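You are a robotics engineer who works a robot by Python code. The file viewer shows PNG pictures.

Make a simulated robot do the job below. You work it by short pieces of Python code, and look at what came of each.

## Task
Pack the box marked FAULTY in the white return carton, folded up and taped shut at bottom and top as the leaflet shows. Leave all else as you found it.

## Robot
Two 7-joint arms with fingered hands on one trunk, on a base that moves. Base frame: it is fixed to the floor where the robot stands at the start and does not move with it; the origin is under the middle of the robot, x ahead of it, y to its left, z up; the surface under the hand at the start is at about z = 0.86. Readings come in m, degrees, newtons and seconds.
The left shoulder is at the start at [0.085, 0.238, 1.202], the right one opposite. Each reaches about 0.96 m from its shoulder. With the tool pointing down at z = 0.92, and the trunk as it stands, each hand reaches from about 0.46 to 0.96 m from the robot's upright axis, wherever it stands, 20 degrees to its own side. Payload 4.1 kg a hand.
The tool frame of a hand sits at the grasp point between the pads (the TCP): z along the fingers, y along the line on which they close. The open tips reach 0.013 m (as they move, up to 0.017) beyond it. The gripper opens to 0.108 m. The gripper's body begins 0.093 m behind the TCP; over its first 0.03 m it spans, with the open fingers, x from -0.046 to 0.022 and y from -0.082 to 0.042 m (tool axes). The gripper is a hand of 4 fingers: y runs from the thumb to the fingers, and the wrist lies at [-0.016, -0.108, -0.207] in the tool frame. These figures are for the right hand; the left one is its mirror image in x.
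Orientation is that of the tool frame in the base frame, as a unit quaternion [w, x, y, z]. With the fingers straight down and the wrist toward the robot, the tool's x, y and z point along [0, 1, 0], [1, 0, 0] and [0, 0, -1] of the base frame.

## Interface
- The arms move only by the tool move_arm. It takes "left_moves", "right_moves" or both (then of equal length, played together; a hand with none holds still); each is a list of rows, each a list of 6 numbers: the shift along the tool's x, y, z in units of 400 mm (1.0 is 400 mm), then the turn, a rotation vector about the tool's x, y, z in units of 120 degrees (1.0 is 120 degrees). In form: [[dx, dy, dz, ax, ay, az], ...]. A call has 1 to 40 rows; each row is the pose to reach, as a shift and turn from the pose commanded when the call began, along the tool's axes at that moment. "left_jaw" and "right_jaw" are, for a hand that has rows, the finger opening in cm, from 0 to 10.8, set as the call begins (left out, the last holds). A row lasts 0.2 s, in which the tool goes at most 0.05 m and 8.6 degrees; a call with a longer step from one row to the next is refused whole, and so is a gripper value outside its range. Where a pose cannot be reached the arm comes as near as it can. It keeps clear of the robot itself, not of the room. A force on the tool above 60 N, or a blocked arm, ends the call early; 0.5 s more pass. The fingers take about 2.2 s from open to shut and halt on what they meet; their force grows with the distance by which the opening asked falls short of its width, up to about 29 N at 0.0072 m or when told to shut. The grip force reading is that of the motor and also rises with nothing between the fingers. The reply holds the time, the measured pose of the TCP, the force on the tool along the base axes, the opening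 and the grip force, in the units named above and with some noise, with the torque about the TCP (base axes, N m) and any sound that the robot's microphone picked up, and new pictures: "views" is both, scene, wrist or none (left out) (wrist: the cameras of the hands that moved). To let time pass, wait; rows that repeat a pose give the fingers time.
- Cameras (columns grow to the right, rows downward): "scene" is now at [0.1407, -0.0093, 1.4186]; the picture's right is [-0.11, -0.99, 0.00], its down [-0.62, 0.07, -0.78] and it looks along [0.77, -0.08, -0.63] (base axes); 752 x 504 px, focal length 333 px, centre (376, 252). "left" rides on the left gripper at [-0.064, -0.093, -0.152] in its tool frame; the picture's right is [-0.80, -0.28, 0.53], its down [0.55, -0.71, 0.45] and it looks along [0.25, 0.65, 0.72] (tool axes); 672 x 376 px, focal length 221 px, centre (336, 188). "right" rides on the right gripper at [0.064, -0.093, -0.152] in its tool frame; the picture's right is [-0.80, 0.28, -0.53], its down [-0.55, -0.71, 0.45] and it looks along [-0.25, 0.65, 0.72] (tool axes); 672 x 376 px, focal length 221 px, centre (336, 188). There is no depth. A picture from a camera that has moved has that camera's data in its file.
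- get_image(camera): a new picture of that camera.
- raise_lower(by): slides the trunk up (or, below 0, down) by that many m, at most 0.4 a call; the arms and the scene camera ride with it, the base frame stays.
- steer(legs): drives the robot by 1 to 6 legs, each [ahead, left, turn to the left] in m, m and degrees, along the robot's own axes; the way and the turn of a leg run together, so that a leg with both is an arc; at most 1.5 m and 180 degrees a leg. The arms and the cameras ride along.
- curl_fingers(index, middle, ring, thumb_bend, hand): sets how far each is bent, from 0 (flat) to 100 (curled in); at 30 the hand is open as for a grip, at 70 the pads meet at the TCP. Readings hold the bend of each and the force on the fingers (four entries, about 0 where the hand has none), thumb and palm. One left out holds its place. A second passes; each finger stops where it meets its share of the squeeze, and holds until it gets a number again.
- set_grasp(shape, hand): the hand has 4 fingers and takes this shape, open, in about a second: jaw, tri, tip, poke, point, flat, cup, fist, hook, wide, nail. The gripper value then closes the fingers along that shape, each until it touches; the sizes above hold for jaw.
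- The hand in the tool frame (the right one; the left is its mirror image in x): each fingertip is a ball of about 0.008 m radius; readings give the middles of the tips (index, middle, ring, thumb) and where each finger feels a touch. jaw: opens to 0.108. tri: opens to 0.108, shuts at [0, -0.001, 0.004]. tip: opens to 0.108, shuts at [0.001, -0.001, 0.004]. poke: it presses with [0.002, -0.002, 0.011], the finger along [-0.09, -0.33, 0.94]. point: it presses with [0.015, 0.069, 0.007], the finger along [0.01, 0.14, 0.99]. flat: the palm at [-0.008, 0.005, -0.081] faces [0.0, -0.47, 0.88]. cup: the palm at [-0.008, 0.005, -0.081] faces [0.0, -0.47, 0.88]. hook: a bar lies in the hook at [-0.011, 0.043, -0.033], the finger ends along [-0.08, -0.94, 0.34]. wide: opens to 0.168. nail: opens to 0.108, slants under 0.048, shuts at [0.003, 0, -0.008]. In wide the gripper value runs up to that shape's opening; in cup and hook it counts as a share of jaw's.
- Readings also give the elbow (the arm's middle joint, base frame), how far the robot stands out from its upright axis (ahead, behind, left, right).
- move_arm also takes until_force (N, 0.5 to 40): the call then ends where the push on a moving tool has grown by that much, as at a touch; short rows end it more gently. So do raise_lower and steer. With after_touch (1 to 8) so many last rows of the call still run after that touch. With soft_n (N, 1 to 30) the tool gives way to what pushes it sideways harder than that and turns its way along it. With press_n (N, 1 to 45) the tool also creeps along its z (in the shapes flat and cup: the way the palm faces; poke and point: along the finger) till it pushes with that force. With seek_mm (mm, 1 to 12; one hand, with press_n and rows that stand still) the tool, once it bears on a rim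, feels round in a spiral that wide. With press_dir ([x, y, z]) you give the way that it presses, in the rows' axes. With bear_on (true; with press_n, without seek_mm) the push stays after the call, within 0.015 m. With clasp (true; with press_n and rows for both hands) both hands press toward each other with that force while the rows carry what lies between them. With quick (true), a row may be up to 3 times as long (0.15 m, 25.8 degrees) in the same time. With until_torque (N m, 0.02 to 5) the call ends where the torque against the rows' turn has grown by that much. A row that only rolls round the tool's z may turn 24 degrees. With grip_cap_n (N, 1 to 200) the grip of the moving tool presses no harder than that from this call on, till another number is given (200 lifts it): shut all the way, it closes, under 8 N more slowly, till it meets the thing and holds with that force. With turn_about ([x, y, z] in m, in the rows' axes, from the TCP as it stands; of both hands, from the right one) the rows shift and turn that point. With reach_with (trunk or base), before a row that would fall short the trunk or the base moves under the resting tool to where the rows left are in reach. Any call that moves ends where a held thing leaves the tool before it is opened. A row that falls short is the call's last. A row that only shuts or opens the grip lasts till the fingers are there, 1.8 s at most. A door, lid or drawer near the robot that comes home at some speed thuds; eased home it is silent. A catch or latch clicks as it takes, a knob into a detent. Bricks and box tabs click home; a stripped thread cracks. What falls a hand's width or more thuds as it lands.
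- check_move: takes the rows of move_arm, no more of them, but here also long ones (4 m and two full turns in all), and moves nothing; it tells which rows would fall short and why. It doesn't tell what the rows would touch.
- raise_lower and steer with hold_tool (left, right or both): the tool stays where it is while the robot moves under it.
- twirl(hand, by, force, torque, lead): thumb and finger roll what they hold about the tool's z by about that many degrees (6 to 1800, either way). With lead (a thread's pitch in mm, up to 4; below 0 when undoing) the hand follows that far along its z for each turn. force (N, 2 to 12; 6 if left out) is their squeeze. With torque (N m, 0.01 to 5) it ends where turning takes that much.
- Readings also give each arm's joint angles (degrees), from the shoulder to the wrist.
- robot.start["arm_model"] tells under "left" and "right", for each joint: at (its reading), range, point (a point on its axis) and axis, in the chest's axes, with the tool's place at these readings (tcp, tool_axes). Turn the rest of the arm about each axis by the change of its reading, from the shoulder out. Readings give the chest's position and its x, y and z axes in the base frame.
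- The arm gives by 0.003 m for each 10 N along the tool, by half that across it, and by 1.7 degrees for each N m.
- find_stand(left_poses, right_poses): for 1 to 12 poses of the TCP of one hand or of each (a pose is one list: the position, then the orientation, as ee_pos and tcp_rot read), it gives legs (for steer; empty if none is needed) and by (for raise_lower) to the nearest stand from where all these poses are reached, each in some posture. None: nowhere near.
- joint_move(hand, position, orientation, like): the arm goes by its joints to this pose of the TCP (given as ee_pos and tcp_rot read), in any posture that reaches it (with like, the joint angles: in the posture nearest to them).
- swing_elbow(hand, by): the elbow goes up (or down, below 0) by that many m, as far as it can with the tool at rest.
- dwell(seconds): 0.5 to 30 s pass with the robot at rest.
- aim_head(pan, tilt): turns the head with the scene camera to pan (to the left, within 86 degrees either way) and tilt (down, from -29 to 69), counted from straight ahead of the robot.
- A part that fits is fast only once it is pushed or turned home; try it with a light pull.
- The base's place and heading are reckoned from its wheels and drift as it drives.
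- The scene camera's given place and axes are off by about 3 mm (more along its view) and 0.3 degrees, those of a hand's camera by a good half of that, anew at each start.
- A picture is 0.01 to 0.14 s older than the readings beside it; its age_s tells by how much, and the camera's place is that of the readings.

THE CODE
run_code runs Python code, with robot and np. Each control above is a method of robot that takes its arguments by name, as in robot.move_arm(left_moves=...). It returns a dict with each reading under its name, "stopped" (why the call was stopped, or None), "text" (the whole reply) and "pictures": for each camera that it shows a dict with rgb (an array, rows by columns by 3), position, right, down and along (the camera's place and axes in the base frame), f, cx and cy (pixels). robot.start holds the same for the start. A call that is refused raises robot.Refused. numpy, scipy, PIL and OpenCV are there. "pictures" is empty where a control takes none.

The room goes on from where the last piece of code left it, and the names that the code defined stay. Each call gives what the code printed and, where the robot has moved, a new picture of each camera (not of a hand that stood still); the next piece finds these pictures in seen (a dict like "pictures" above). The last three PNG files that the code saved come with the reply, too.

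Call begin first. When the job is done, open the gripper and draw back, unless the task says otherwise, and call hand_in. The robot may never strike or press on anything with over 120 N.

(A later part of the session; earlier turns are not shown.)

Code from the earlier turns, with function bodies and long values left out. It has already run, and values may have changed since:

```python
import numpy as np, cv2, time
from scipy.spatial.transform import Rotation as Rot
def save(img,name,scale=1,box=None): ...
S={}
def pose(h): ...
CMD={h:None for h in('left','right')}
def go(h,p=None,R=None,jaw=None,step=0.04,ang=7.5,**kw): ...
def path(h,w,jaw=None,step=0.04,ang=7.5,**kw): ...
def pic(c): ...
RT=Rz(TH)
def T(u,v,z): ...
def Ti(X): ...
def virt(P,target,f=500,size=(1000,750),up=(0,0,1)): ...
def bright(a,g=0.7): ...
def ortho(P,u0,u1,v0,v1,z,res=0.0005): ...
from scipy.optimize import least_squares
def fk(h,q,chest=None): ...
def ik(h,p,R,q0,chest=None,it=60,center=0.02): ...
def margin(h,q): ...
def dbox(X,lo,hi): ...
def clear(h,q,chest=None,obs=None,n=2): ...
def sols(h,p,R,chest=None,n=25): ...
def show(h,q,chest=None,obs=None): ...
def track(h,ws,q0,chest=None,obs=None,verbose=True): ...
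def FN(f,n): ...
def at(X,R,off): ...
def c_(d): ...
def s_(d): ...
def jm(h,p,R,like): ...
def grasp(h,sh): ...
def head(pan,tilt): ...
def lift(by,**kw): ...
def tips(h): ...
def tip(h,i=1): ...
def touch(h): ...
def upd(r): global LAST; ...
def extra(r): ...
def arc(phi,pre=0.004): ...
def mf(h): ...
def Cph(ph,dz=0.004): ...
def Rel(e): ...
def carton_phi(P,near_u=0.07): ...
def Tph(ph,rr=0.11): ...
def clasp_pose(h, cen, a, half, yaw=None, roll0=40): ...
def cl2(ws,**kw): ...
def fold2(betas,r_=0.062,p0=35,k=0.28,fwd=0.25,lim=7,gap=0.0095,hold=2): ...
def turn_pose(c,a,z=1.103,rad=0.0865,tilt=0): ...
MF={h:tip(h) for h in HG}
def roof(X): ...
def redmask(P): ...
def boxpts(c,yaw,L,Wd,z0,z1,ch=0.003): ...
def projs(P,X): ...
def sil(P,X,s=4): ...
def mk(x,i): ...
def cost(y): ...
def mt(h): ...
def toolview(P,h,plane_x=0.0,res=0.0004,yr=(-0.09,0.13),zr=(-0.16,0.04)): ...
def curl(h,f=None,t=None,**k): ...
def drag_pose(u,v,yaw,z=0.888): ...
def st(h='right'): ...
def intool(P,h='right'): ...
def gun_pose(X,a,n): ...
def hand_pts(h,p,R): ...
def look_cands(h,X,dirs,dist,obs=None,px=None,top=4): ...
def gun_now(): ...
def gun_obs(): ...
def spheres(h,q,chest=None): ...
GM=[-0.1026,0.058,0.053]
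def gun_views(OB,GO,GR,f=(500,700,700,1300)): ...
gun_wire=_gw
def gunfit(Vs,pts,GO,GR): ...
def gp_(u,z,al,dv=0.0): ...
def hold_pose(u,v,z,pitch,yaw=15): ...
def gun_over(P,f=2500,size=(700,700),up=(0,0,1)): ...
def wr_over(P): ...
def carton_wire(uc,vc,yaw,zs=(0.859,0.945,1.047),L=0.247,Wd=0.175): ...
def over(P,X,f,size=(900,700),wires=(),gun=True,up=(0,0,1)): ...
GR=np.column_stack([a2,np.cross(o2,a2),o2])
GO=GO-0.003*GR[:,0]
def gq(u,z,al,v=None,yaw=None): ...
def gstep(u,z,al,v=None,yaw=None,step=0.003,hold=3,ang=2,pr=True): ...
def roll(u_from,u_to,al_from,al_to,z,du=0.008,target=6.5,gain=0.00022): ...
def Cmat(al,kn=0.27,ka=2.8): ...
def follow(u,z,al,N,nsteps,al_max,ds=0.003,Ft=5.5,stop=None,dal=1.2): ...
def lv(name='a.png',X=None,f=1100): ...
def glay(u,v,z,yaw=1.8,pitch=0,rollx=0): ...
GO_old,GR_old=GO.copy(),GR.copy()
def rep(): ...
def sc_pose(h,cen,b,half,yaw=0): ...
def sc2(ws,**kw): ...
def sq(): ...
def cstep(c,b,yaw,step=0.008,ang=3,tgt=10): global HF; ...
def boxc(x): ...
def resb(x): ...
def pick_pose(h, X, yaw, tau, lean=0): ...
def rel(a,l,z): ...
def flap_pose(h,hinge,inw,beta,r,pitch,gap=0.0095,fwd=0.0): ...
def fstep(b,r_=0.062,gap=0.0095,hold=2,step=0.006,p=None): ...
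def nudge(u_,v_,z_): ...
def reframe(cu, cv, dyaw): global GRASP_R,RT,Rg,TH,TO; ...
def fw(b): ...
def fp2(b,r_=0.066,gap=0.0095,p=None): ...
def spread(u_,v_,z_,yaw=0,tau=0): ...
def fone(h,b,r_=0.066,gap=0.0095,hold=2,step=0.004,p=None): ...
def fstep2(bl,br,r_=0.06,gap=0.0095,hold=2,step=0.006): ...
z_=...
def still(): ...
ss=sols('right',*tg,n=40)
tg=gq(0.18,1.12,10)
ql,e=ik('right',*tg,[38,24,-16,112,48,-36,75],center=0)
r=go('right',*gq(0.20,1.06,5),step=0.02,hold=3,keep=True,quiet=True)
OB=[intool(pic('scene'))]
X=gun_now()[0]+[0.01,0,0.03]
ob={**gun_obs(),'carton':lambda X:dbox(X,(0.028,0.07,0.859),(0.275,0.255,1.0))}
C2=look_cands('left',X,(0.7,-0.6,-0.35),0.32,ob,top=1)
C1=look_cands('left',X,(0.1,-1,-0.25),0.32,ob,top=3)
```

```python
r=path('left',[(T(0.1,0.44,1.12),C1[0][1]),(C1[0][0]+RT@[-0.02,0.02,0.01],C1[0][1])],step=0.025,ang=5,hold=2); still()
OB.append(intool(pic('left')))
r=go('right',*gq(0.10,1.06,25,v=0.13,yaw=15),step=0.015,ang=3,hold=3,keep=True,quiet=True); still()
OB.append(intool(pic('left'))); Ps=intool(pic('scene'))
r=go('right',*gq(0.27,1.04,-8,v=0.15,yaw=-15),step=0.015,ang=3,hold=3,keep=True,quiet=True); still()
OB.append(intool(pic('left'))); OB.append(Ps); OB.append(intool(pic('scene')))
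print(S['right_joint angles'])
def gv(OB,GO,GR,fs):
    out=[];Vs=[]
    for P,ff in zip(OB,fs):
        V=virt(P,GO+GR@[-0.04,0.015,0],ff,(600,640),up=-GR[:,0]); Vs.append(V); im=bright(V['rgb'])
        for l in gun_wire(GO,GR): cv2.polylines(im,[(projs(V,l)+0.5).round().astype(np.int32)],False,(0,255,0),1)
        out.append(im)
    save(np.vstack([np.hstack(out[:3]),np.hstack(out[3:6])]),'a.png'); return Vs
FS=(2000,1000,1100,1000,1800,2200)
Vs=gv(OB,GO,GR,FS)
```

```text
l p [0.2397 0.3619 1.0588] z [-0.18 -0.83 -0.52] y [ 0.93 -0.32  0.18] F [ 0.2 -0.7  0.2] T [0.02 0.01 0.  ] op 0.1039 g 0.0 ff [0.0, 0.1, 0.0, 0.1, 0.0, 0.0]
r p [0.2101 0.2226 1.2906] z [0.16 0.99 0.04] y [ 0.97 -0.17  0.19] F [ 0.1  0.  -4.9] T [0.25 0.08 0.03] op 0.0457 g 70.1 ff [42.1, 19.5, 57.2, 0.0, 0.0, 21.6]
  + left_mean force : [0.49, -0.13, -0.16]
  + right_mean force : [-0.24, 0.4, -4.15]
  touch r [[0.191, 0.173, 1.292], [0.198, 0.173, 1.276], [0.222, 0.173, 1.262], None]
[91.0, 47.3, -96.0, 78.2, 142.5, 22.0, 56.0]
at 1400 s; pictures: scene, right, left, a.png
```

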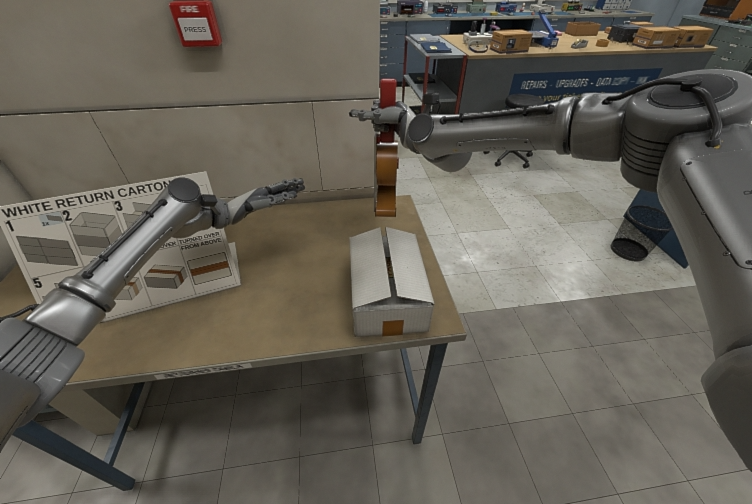

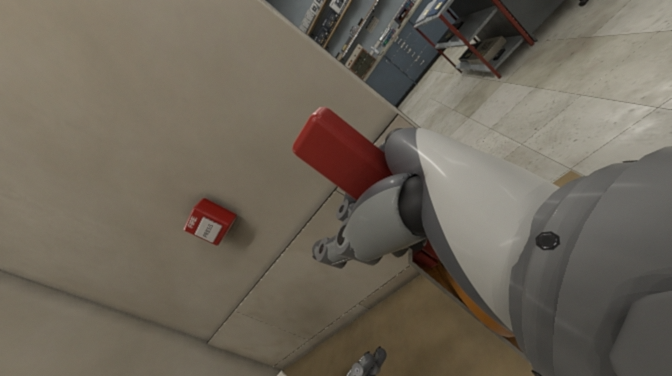

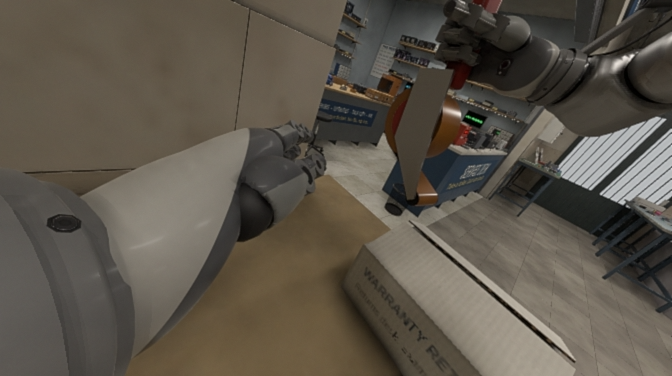

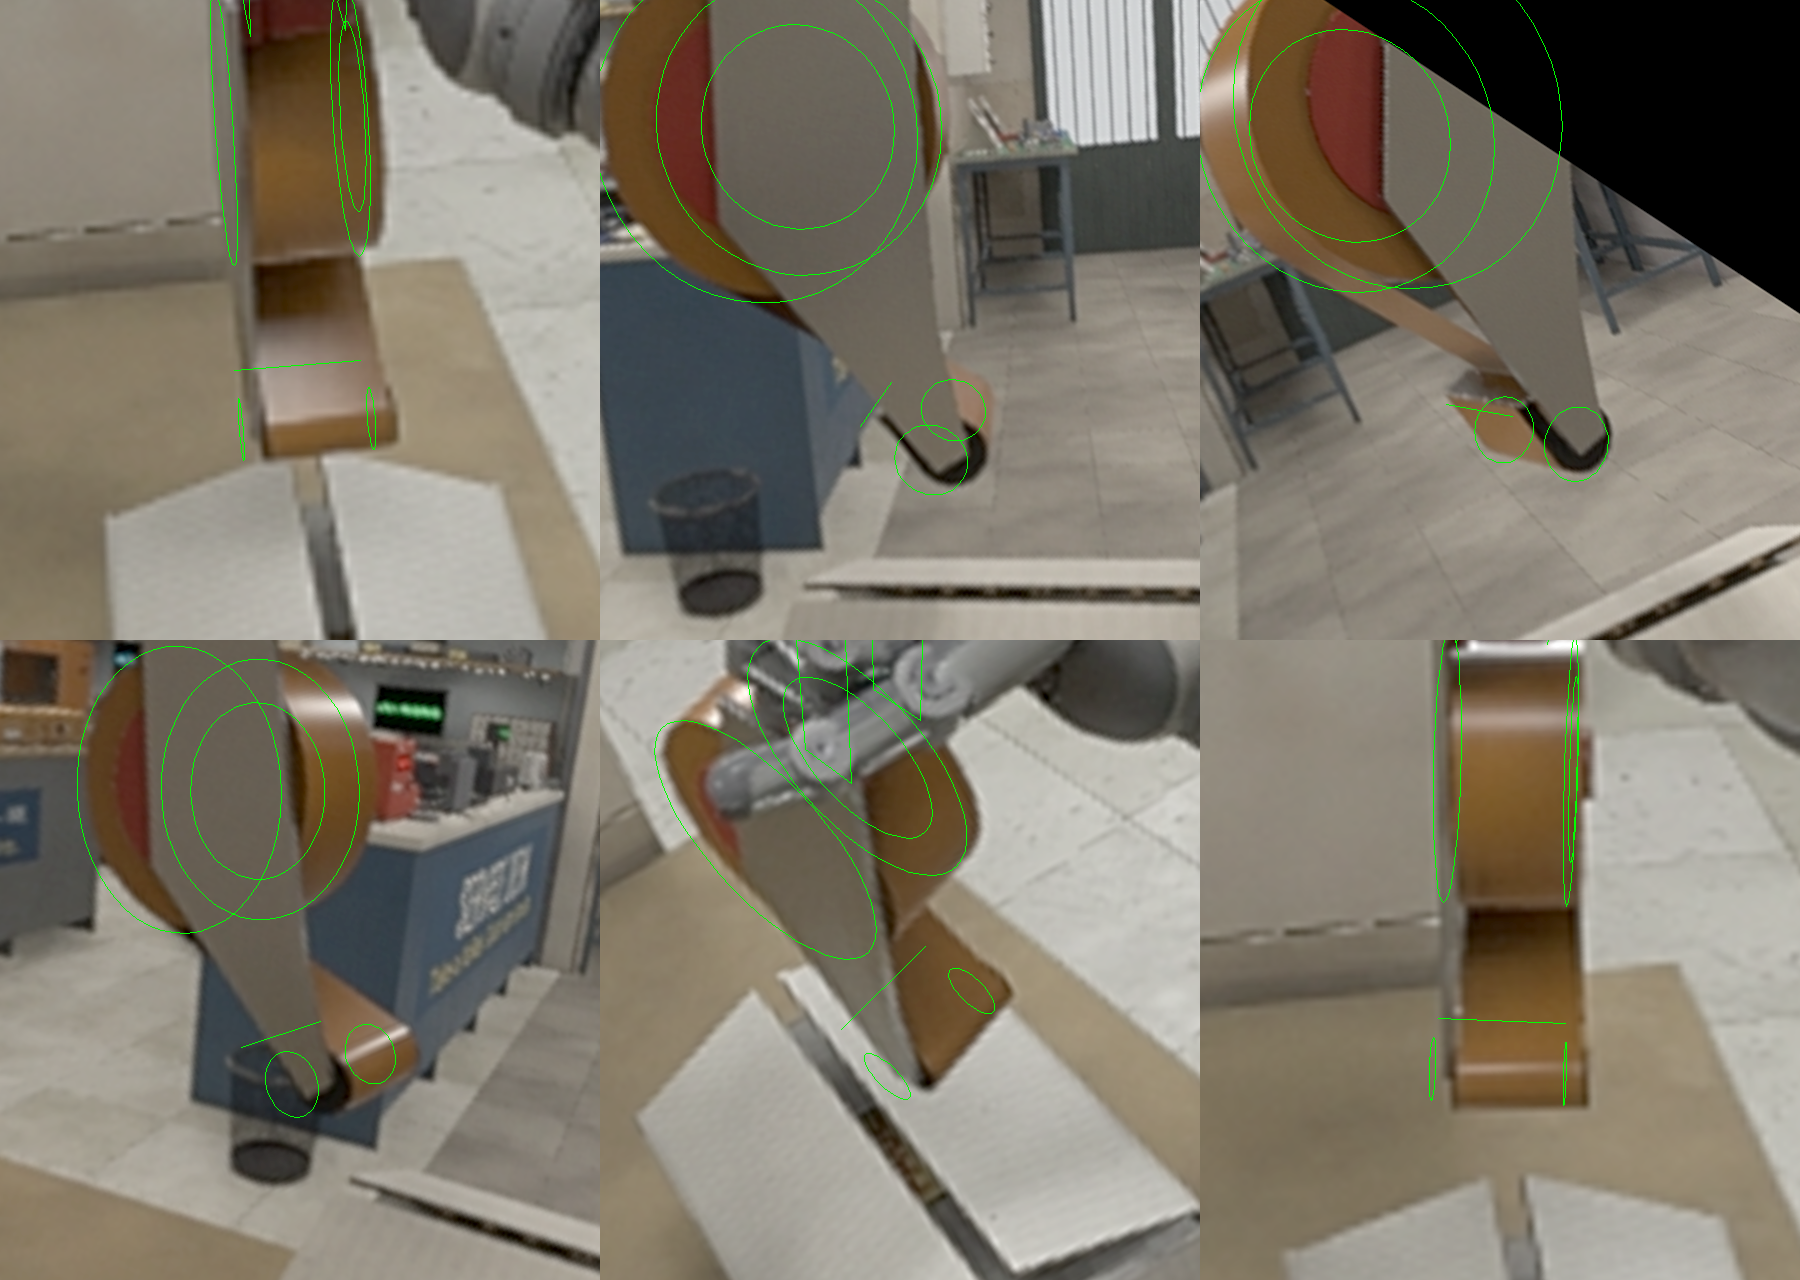

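```python
def fit2(Vs,pts,GO,GR):
    M={'rl':[0,0,-0.025],'rr':[0,0,0.026],'ml':[GM[0],GM[1],-0.024],'mr':[GM[0],GM[1],0.024]}
    sh=[(i,k,projs(Vs[i],(GO+GR@M[k])[None])[0]+np.array([dx,dy])) for i,k,dx,dy in pts]
    def res(x):
        R_=GR@Rot.from_rotvec(x[3:6]).as_matrix(); out=[]
        for i,k,t in sh: out+=list((projs(Vs[i],(GO+x[:3]+R_@M[k])[None])[0]-t)/3)
        out+=list((GO+x[:3]+R_@[-0.226,0.03,0]-(GO+GR@[-0.226,0.03,0]))/0.003)
        return out
    s=least_squares(res,np.zeros(6)); print(np.round(s.fun*3,0)); print('shift a,n,o',GR.T@s.x[:3],'turn',np.degrees(s.x[3:]))
    return GO+s.x[:3],GR@Rot.from_rotvec(s.x[3:]).as_matrix()
pts=[(0,'rl',22,-3),(0,'rr',22,-3),(0,'mr',15,0),(1,'rl',21,-7),(1,'rr',10,-8),(1,'ml',1,4),(2,'rl',4,-6),(3,'rl',32,2),(3,'rr',25,-1),(3,'ml',11,2),(3,'mr',17,0),(4,'rr',24,-8),(4,'rl',31,-8),(4,'mr',13,0),(5,'rl',23,3),(5,'rr',21,2),(5,'mr',15,1)]
GO,GR=fit2(Vs,pts,GO_old,GR_old)
Vs2=gv(OB,GO,GR,FS)
```

```text
[ 1.  9.  2.  6. -1.  2. -1. -3.  6. -3.  9.  1. -4.  1. -6. -6. -3. -6.  2.  3. -7.  1. -1. -1. -7.  1. -1. -6. -2.  3.  1.  0. -2.  1. -0.  3. -1.]
shift a,n,o [-0.0012 -0.005   0.0085] turn [-0.2909 -1.6869 -2.0681]
at 1400 s; pictures: a.png
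```

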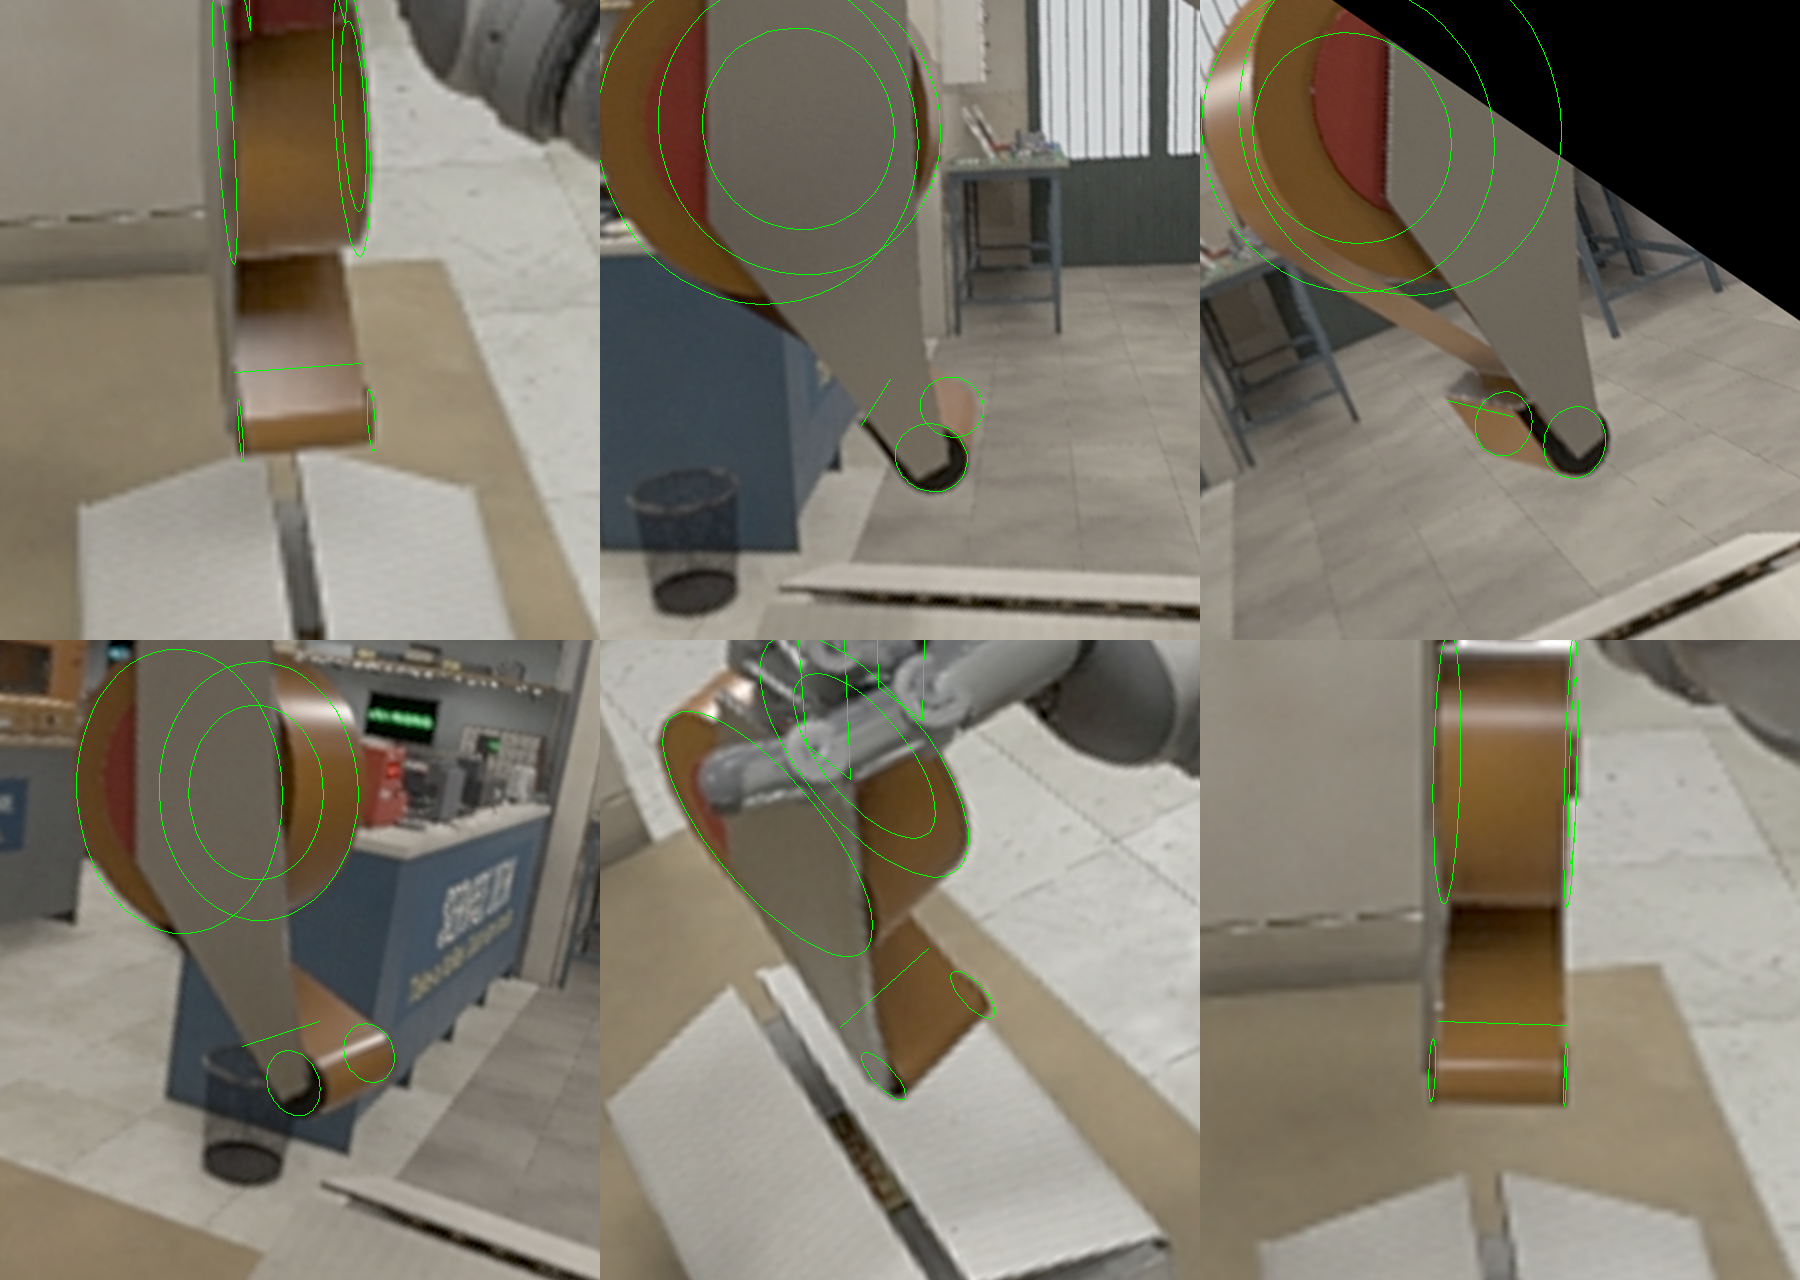

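```python
r=go('right',*gq(0.33,1.06,-8),step=0.015,ang=3,hold=2,keep=True,quiet=True); print(S['right_joint angles'])
MF['left']=np.array(S['left_fingertips'][1])
ws=[(T(0.10,0.44,1.12),pose('left')[1]),hold_pose(0.10,0.30,1.10,25,15)]
q=track('left',ws+[hold_pose(0.11,0.145,1.03,19.5,15),hold_pose(0.11,0.145,0.957,19.5,15)],S['left_joint angles'],None,{'gun':gun_obs()['gun']})
r=path('left',ws,step=0.025,ang=5,hold=2,keep=True,quiet=True); print(S['left_joint angles'])
P=pic('scene'); save(np.hstack([ortho(P,-0.04,0.34,0.0,0.32,0.961,0.0004),ortho(P,-0.04,0.34,0.0,0.32,0.994,0.0004)]),'b.png')
```

```text
[69.6, 27.9, -31.1, 51.5, 107.5, -24.2, 40.4]
l [0.1  0.44 1.12] [ 34.  55. -26. 106. 103. -42.  24.] m 38 err 0.0 elb [-0.27  0.8   1.15] (0.122, 'palm', 'leaflet')
l [0.061 0.403 1.078] [ 51.  53. -41. 113.  85. -67. -13.] m 31 err 0.0 elb [-0.19  0.76  1.2 ] (0.183, 'tip', 'leaflet')
l [0.072 0.246 0.998] [ 52.  34. -53. 104.  68. -57.  -7.] m 31 err 0.0 elb [-0.15  0.66  1.14] (0.158, 'tip', 'table')
l [0.072 0.246 0.925] [ 47.  31. -56.  98.  65. -51. -12.] m 42 err 0.0 elb [-0.17  0.65  1.11] (0.085, 'tip', 'table')
[53.0, 55.0, -44.4, 114.5, 86.6, -64.3, -12.4]
at 1407 s; pictures: scene, right, left, b.png
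```

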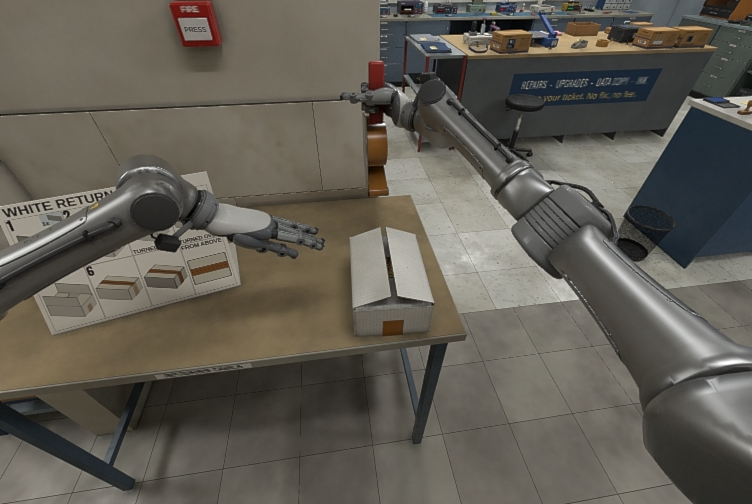

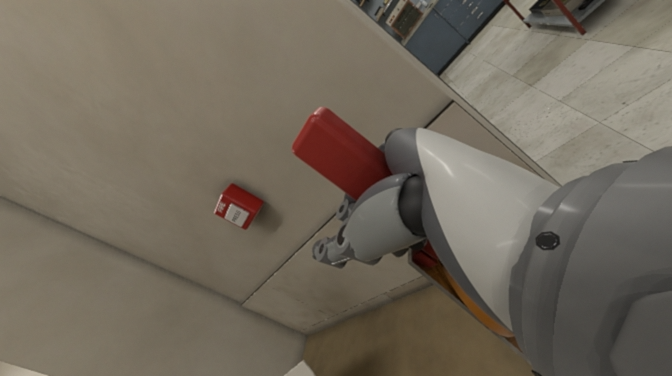

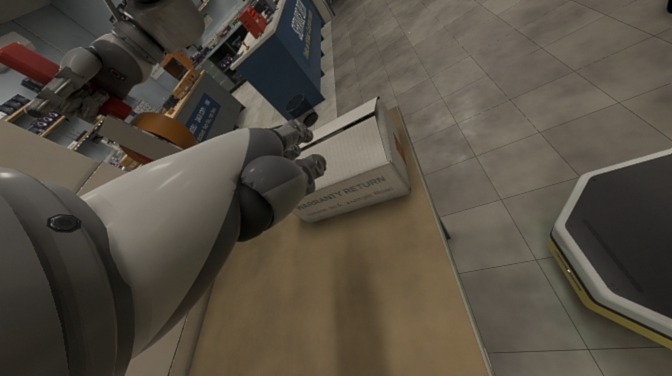

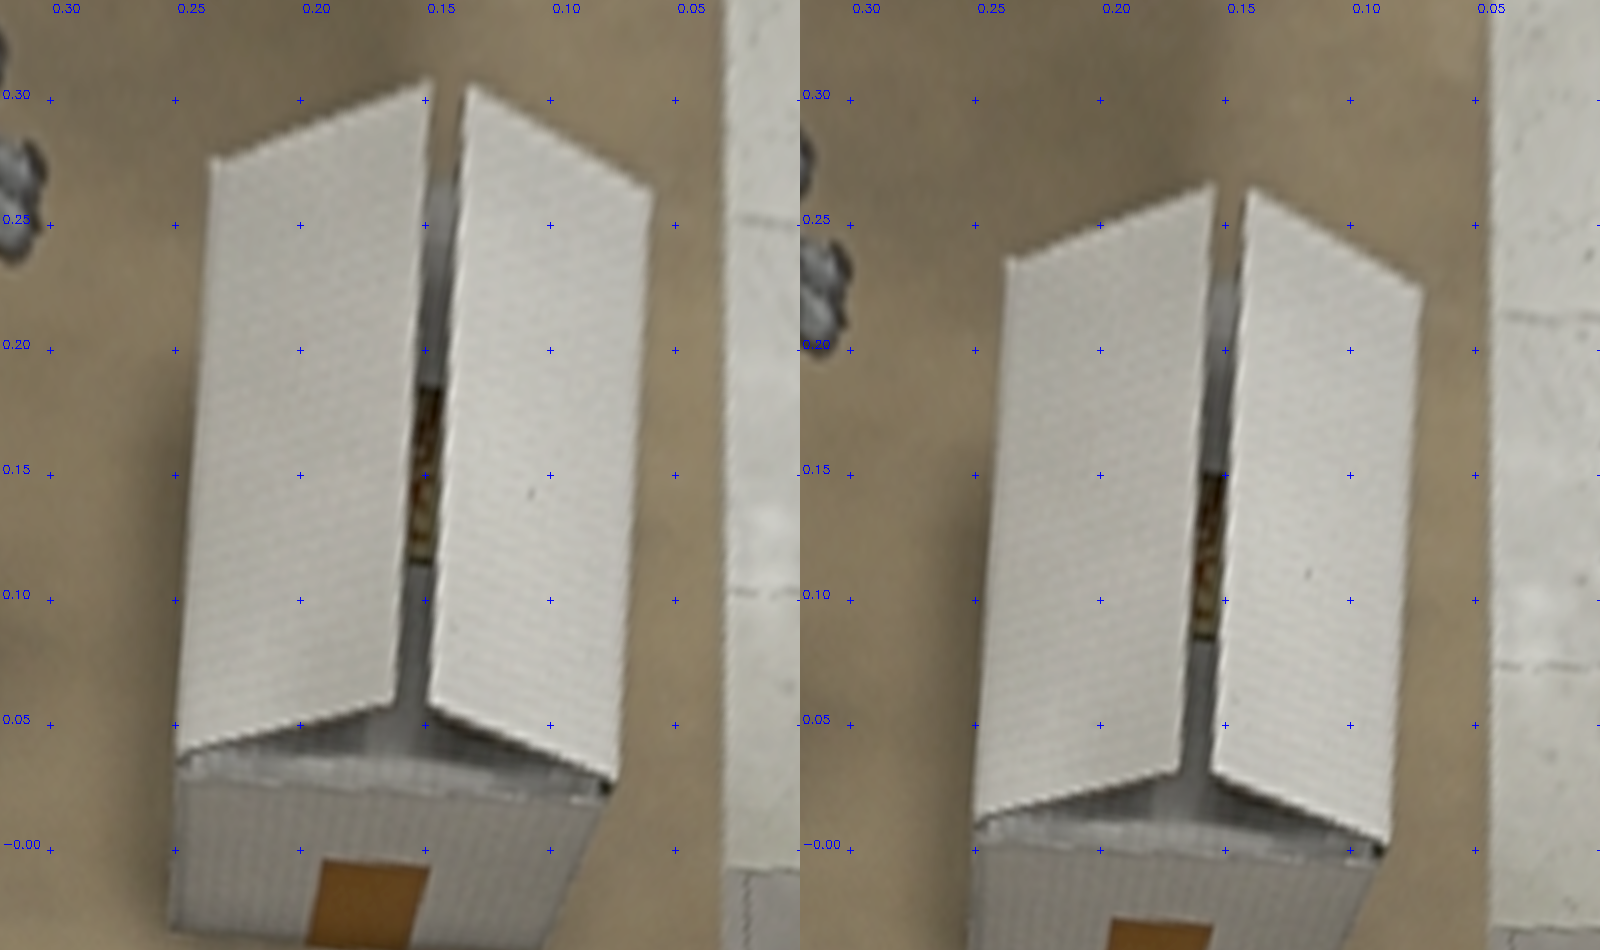

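```python
SEAM,GYAW,UC,ZTOP=0.1545,-3.4,0.149,0.963
def seam(u_): return SEAM+np.tan(np.radians(GYAW))*(u_-UC)
HU=0.105
r=go('left',*hold_pose(HU,seam(HU)-0.021,1.03,19.5,12),step=0.02,hold=1,keep=True,quiet=True)
for z_ in (1.0,0.99,0.98,0.972,0.967,0.963,0.96,0.957,0.954,0.951):
    r=go('left',*hold_pose(HU,seam(HU)-0.021,z_,19.5,12),step=0.004,hold=3,keep=True,quiet=True); print(z_,mf('left').round(1),S['left_finger forces'],[None if t is None else np.round(t,3).tolist() for t in touch('left')] if True else '')
    if mf('left')[2]>14.5 or r['stopped']: break
HZ=z_
P=pic('scene'); save(ortho(P,-0.04,0.34,0.0,0.32,0.963,0.0004),'b.png'); save(bright(virt(P,T(0.15,0.16,0.96),1500,(1000,800))['rgb']),'a.png')
```

```text
Traceback (most recent call last):
  File "code163", line 6, in <module>
    r=go('left',*hold_pose(HU,seam(HU)-0.021,z_,19.5,12),step=0.004,hold=3,keep=True,quiet=True); print(z_,mf('left').round(1),S['left_finger forces'],[None if t is None else np.round(t,3).tolist() for t in touch('left')] if True else '')
                                                                                                                                                                                                               ~~~~~^^^^^^^^
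TypeError: 'NoneType' object is not iterable
at 1412 s; pictures: scene, left
```

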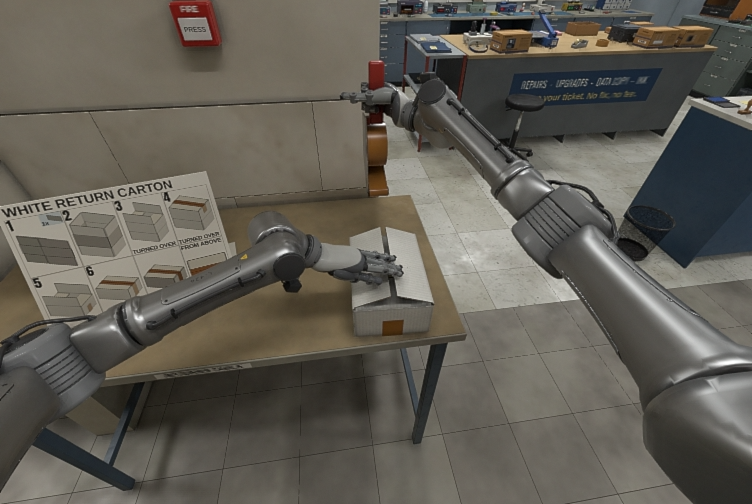

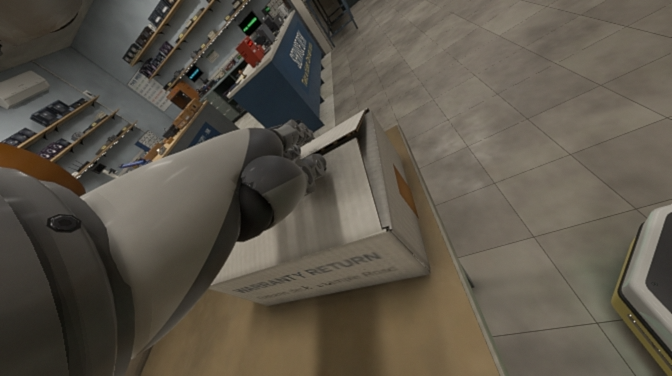

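```python
for z_ in (0.99,0.98,0.972,0.967,0.963,0.96,0.957,0.954,0.951):
    r=go('left',*hold_pose(HU,seam(HU)-0.021,z_,19.5,12),step=0.004,hold=3,keep=True,quiet=True); print(z_,mf('left').round(1),S['left_finger forces'])
    if mf('left')[2]>14.5 or r['stopped']: break
HZ=z_; touch('left'); print(tips('left'))
P=pic('scene'); save(ortho(P,-0.04,0.34,0.0,0.32,0.963,0.0004),'b.png'); save(bright(virt(P,T(0.15,0.16,0.96),1500,(1000,800))['rgb']),'a.png')
```

```text
0.99 [-0.1  0.5  0.9] [0.0, 0.0, 0.0, 0.0, 1.0, 0.0]
0.98 [ 0.3 -0.2  3. ] [0.1, 1.1, 0.0, 0.0, 1.8, 0.0]
0.972 [-0.7  0.8  4.2] [0.0, 1.6, 0.0, 0.0, 2.3, 0.0]
0.967 [0.1 0.4 5.1] [0.1, 2.3, 0.1, 0.0, 2.8, 0.0]
0.963 [0.1 1.1 7. ] [0.0, 1.8, 0.1, 0.0, 5.0, 0.0]
0.96 [0.1 2.2 5.4] [0.0, 3.4, 0.0, 0.1, 1.9, 0.1]
0.957 [-0.2  1.5  7.1] [0.0, 4.8, 0.0, 0.0, 2.7, 0.0]
0.954 [-1.4  1.4 10.1] [0.0, 6.6, 0.0, 0.0, 4.4, 0.0]
0.951 [ 0.3  2.4 13.7] [0.1, 6.9, 0.0, 0.0, 7.7, 0.0]
[[0.0804 0.1406 0.9712]
 [0.1048 0.133  0.9698]
 [0.126  0.1473 0.974 ]
 [0.067  0.1868 0.9731]]
at 1424 s; pictures: scene, left, b.png, a.png
```

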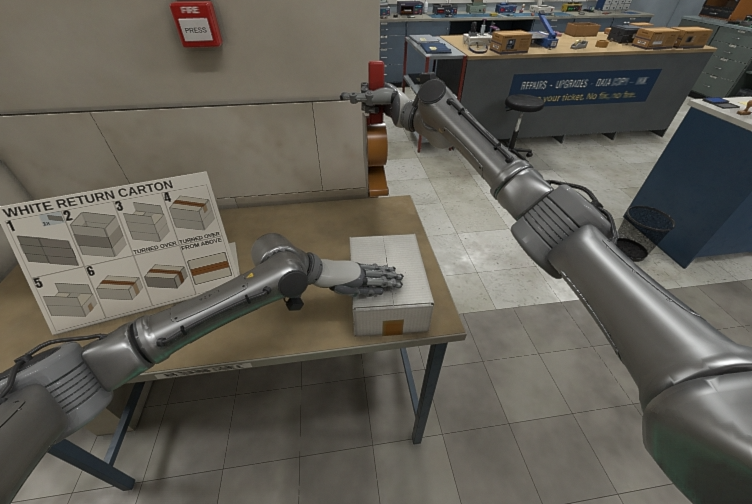

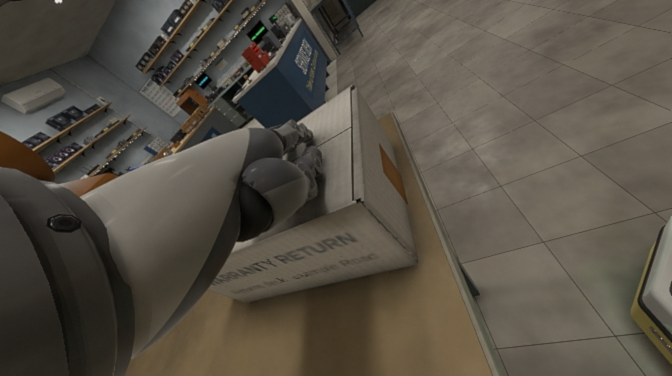

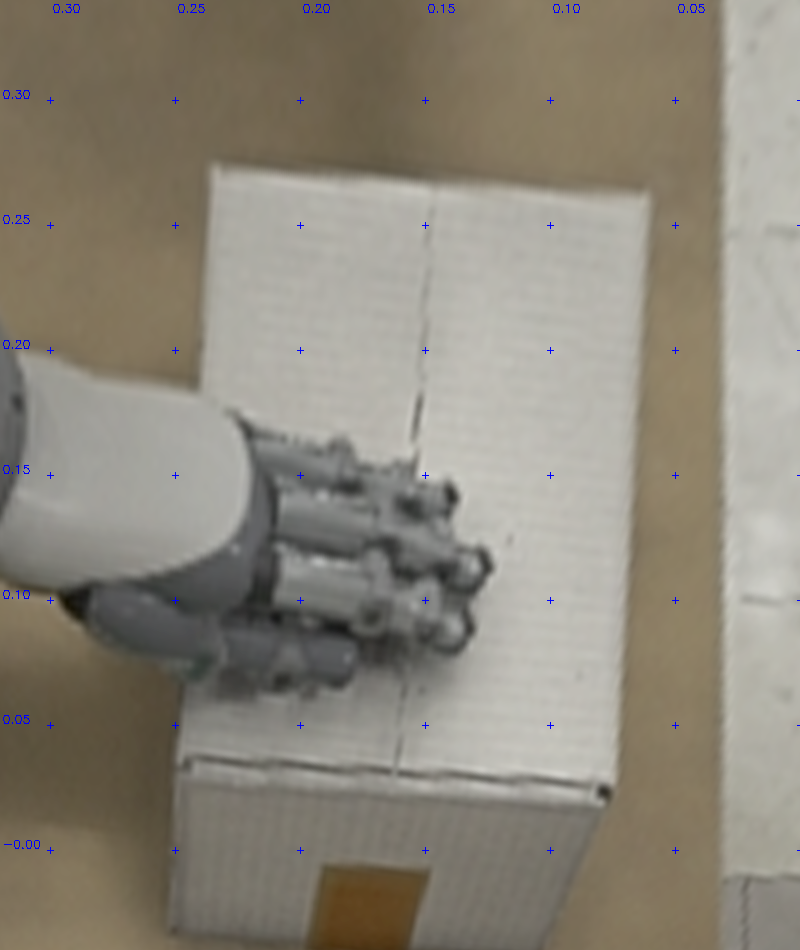

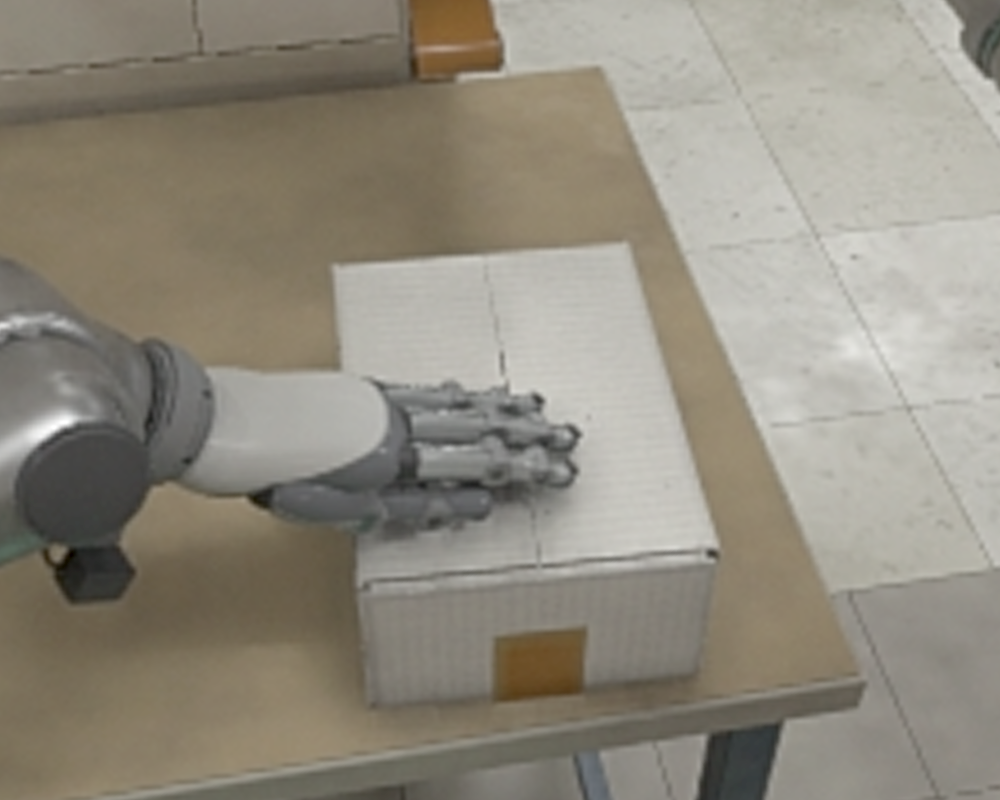

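```python
HZ-=0.001
r=go('left',*hold_pose(HU,seam(HU)-0.021,HZ,19.5,12),step=0.004,hold=2,keep=True,quiet=True); print(mf('left'))
SEAM=0.155
r=go('right',*gq(0.315,0.99,-8),step=0.012,hold=1,keep=True,quiet=True)
r=go('right',*gq(0.305,0.922,-8),step=0.008,hold=6,keep=True,quiet=True); F0=mf('right').copy(); T0=mt('right').copy(); print(F0,T0,S['right_joint angles'],gun_now())
u,z,al=0.292,0.922,-8
for k in range(16):
    F,r=gstep(u,z,al)
    if F[0]>4.9 or r['stopped']: break
    u-=0.003 if F[0]<4.2 else 0.002
im,V=over(pic('scene'),(0.27,0.15,0.99),1800,(900,800)); save(im,'a.png')
```

```text
[ 0.89  1.57 14.95]
[ 0.17 -0.18 -4.06] [0.291 0.02  0.   ] [58.5, 20.4, -16.9, 46.7, 110.7, -30.3, 17.8] (array([0.3082, 0.1441, 0.9219]), array([[-0.1342,  0.9893, -0.0566],
       [ 0.0049, -0.0565, -0.9984],
       [-0.9909, -0.1342,  0.0028]]))
u 0.2920 z 0.9220 al -8 F [-0.3  0.4  0.1] T [-0.03  0.01 -0.01] L [ 0.4  0.5 14.6] at [0.2957 0.1453 0.923 ]  
u 0.2890 z 0.9220 al -8 F [-0.1  0.  -0.5] T [-0.01  0.01 -0.02] L [ 0.2  0.6 14. ] at [0.2916 0.1449 0.9232]  
u 0.2860 z 0.9220 al -8 F [-0.2  0.2  0.4] T [ 0.   -0.04  0.02] L [ 0.7 -0.  13.7] at [0.2876 0.1448 0.9235]  
u 0.2830 z 0.9220 al -8 F [-0.4  0.5 -0.1] T [-0.04  0.04  0.02] L [ 0.6  0.1 13.9] at [0.2855 0.1458 0.9226]  
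u 0.2800 z 0.9220 al -8 F [-0.3  0.2  0.3] T [-0.03 -0.01  0.02] L [ 0.3 -0.2 13.9] at [0.283  0.1461 0.9233]  
u 0.2770 z 0.9220 al -8 F [1.  0.1 0.5] T [-0.05 -0.35  0.07] L [ 0.5  0.1 14.4] at [0.2793 0.1461 0.9239]  
u 0.2740 z 0.9220 al -8 F [ 1.6 -0.1 -0.3] T [-0.09 -0.45  0.08] L [ 0.5  0.5 14.2] at [0.2782 0.1456 0.9238]  
u 0.2710 z 0.9220 al -8 F [ 2.6 -0.3 -0.1] T [-0.13 -0.6   0.18] L [ 0.1  0.1 14.6] at [0.2758 0.1451 0.9242]  
u 0.2680 z 0.9220 al -8 F [ 3.7 -0.4  0.4] T [-0.14 -0.77  0.2 ] L [-0.1  0.2 14.4] at [0.274  0.1458 0.9234]  
u 0.2650 z 0.9220 al -8 F [ 4.4 -0.2  0.3] T [-0.09 -0.9   0.19] L [ 0.   0.3 14.5] at [0.2701 0.1452 0.9235]  [('heard', 'rip')]
u 0.2630 z 0.9220 al -8 F [ 4.4 -0.   0.1] T [-0.13 -1.    0.23] L [ 0.1  0.4 14.5] at [0.27   0.1459 0.9228]  
u 0.2610 z 0.9220 al -8 F [ 4.8 -0.2 -0.1] T [-0.15 -1.08  0.23] L [ 0.2  0.7 13.8] at [0.2689 0.1457 0.9227]  
u 0.2590 z 0.9220 al -8 F [ 5.  -0.6 -0. ] T [-0.12 -1.13  0.25] L [ 0.1  0.6 14.1] at [0.267  0.1437 0.9255]
at 1446 s; pictures: scene, right, a.png
```

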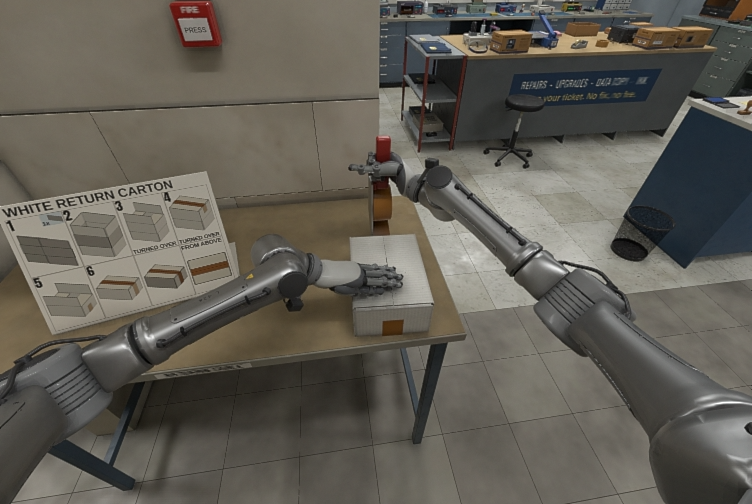

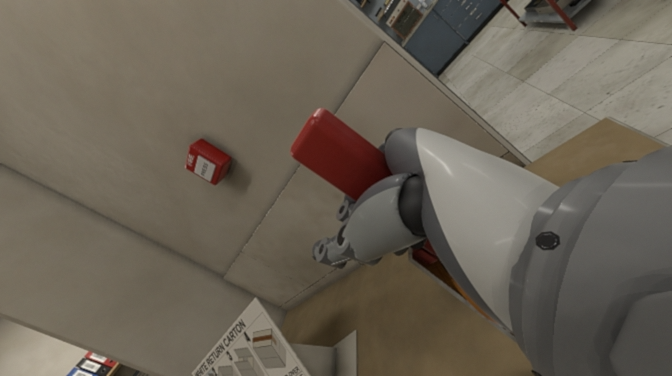

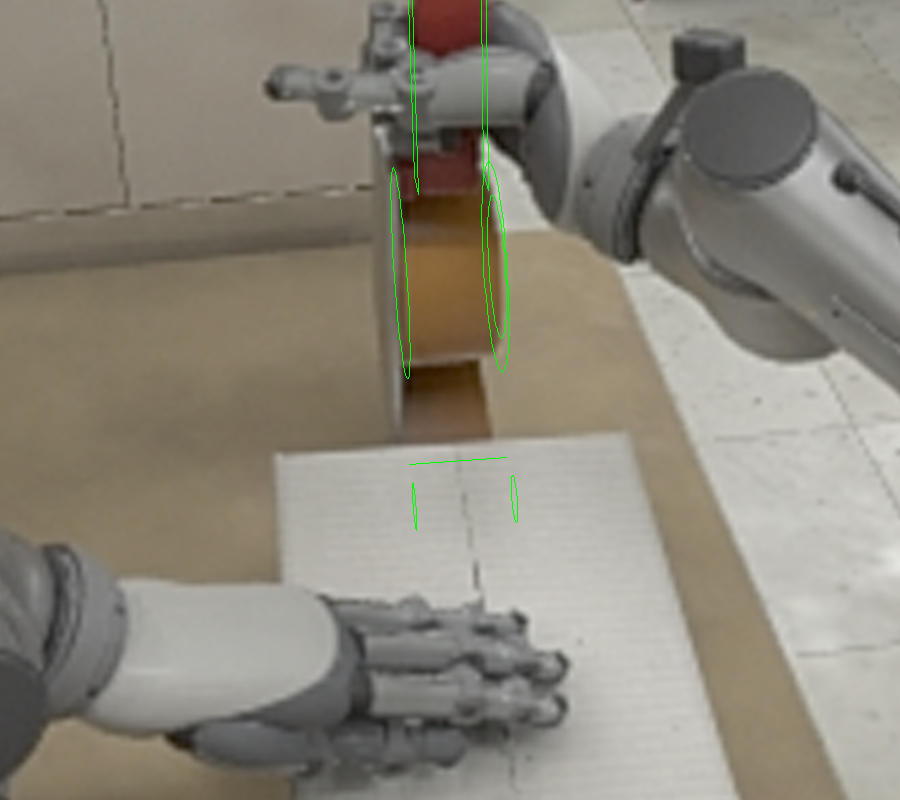

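```python
while z<0.955:
    z+=0.004; u+=np.clip((F[0]-5.1)*0.002,-0.0015,0.0015)
    F,r=gstep(u,z,al)
    if r['stopped'] or np.linalg.norm(F)>12: break
for k in range(14):
    z+=0.002
    F,r=gstep(u,z,al)
    if r['stopped'] or np.linalg.norm(F)>16 or F[0]<1.5: break
im,V=over(pic('scene'),(0.27,0.15,0.99),1800,(900,800)); save(im,'a.png')
```

```text
u 0.2588 z 0.9260 al -8 F [ 5.2 -0.1 -0.2] T [-0.14 -1.15  0.27] L [ 0.1  0.5 14.2] at [0.2669 0.1455 0.9281]  
u 0.2591 z 0.9300 al -8 F [ 5.  -0.3 -0.2] T [-0.03 -1.14  0.23] L [ 0.1  0.2 13.7] at [0.2664 0.1458 0.931 ]  [('heard', 'rip')]
u 0.2589 z 0.9340 al -8 F [ 5.1 -0.  -0. ] T [-0.07 -1.14  0.26] L [ 0.   0.2 14.1] at [0.2668 0.1459 0.9356]  
u 0.2589 z 0.9380 al -8 F [ 5.  -0.5 -0.7] T [-0.12 -1.1   0.3 ] L [ 0.   0.9 14.4] at [0.2663 0.1462 0.9411]  
u 0.2588 z 0.9420 al -8 F [ 5.   0.1 -0.4] T [-0.12 -1.13  0.26] L [ 0.   0.4 14.2] at [0.2653 0.1464 0.9456]  
u 0.2587 z 0.9460 al -8 F [ 4.8  0.2 -0.2] T [-0.14 -1.15  0.27] L [-0.   0.4 14.1] at [0.2658 0.1467 0.9468]  
u 0.2580 z 0.9500 al -8 F [ 4.9 -0.  -0.2] T [-0.12 -1.16  0.26] L [-0.2  0.2 14.2] at [0.2641 0.1466 0.9527]  [('heard', 'rip')]
u 0.2577 z 0.9540 al -8 F [ 5.3 -0.3 -0.4] T [-0.08 -1.14  0.27] L [ 0.   0.2 14. ] at [0.2654 0.1463 0.9565]  
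u 0.2580 z 0.9580 al -8 F [ 4.9 -0.2 -0.3] T [-0.12 -1.13  0.24] L [-0.1  0.7 14.2] at [0.2653 0.1462 0.9603]  
u 0.2580 z 0.9600 al -8 F [ 4.8 -0.3 -0.2] T [-0.14 -1.13  0.25] L [-0.3  0.4 14.3] at [0.2632 0.1471 0.962 ]  
u 0.2580 z 0.9620 al -8 F [ 4.8 -0.3 -0.3] T [-0.13 -1.11  0.23] L [-0.2  0.4 14.4] at [0.2653 0.1477 0.9637]  
u 0.2580 z 0.9640 al -8 F [ 5.  -0.3  0.7] T [-0.13 -1.05  0.22] L [ 0.2  0.4 14.3] at [0.2652 0.1469 0.9656]  
u 0.2580 z 0.9660 al -8 F [4.4 0.2 2. ] T [-0.21 -0.93  0.2 ] L [ 0.4  0.2 14.1] at [0.2642 0.1465 0.97  ]  
u 0.2580 z 0.9680 al -8 F [4.1 0.2 2.6] T [-0.28 -0.88  0.26] L [ 0.1  0.4 14. ] at [0.263  0.1465 0.9704]  [('heard', 'rip')]
u 0.2580 z 0.9700 al -8 F [ 3.6 -0.   3.9] T [-0.34 -0.65  0.2 ] L [ 0.7  0.4 14.2] at [0.2641 0.1468 0.9731]  
u 0.2580 z 0.9720 al -8 F [2.6 0.2 3.3] T [-0.16 -0.48  0.14] L [ 0.3 -0.3 13.8] at [0.262  0.1452 0.975 ]  
u 0.2580 z 0.9740 al -8 F [ 2.4 -0.1  1.5] T [-0.17 -0.42  0.14] L [ 0.4  0.3 14.1] at [0.261  0.1448 0.9757]  
u 0.2580 z 0.9760 al -8 F [1.7 0.2 2.3] T [-0.14 -0.27  0.06] L [ 0.2  0.4 14.1] at [0.2603 0.1468 0.9769]  
u 0.2580 z 0.9780 al -8 F [0.  0.1 0.6] T [-0.12 -0.03  0.01] L [ 0.   0.4 13.9] at [0.2597 0.1465 0.9789]
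at 1480 s; pictures: scene, right, a.png
```

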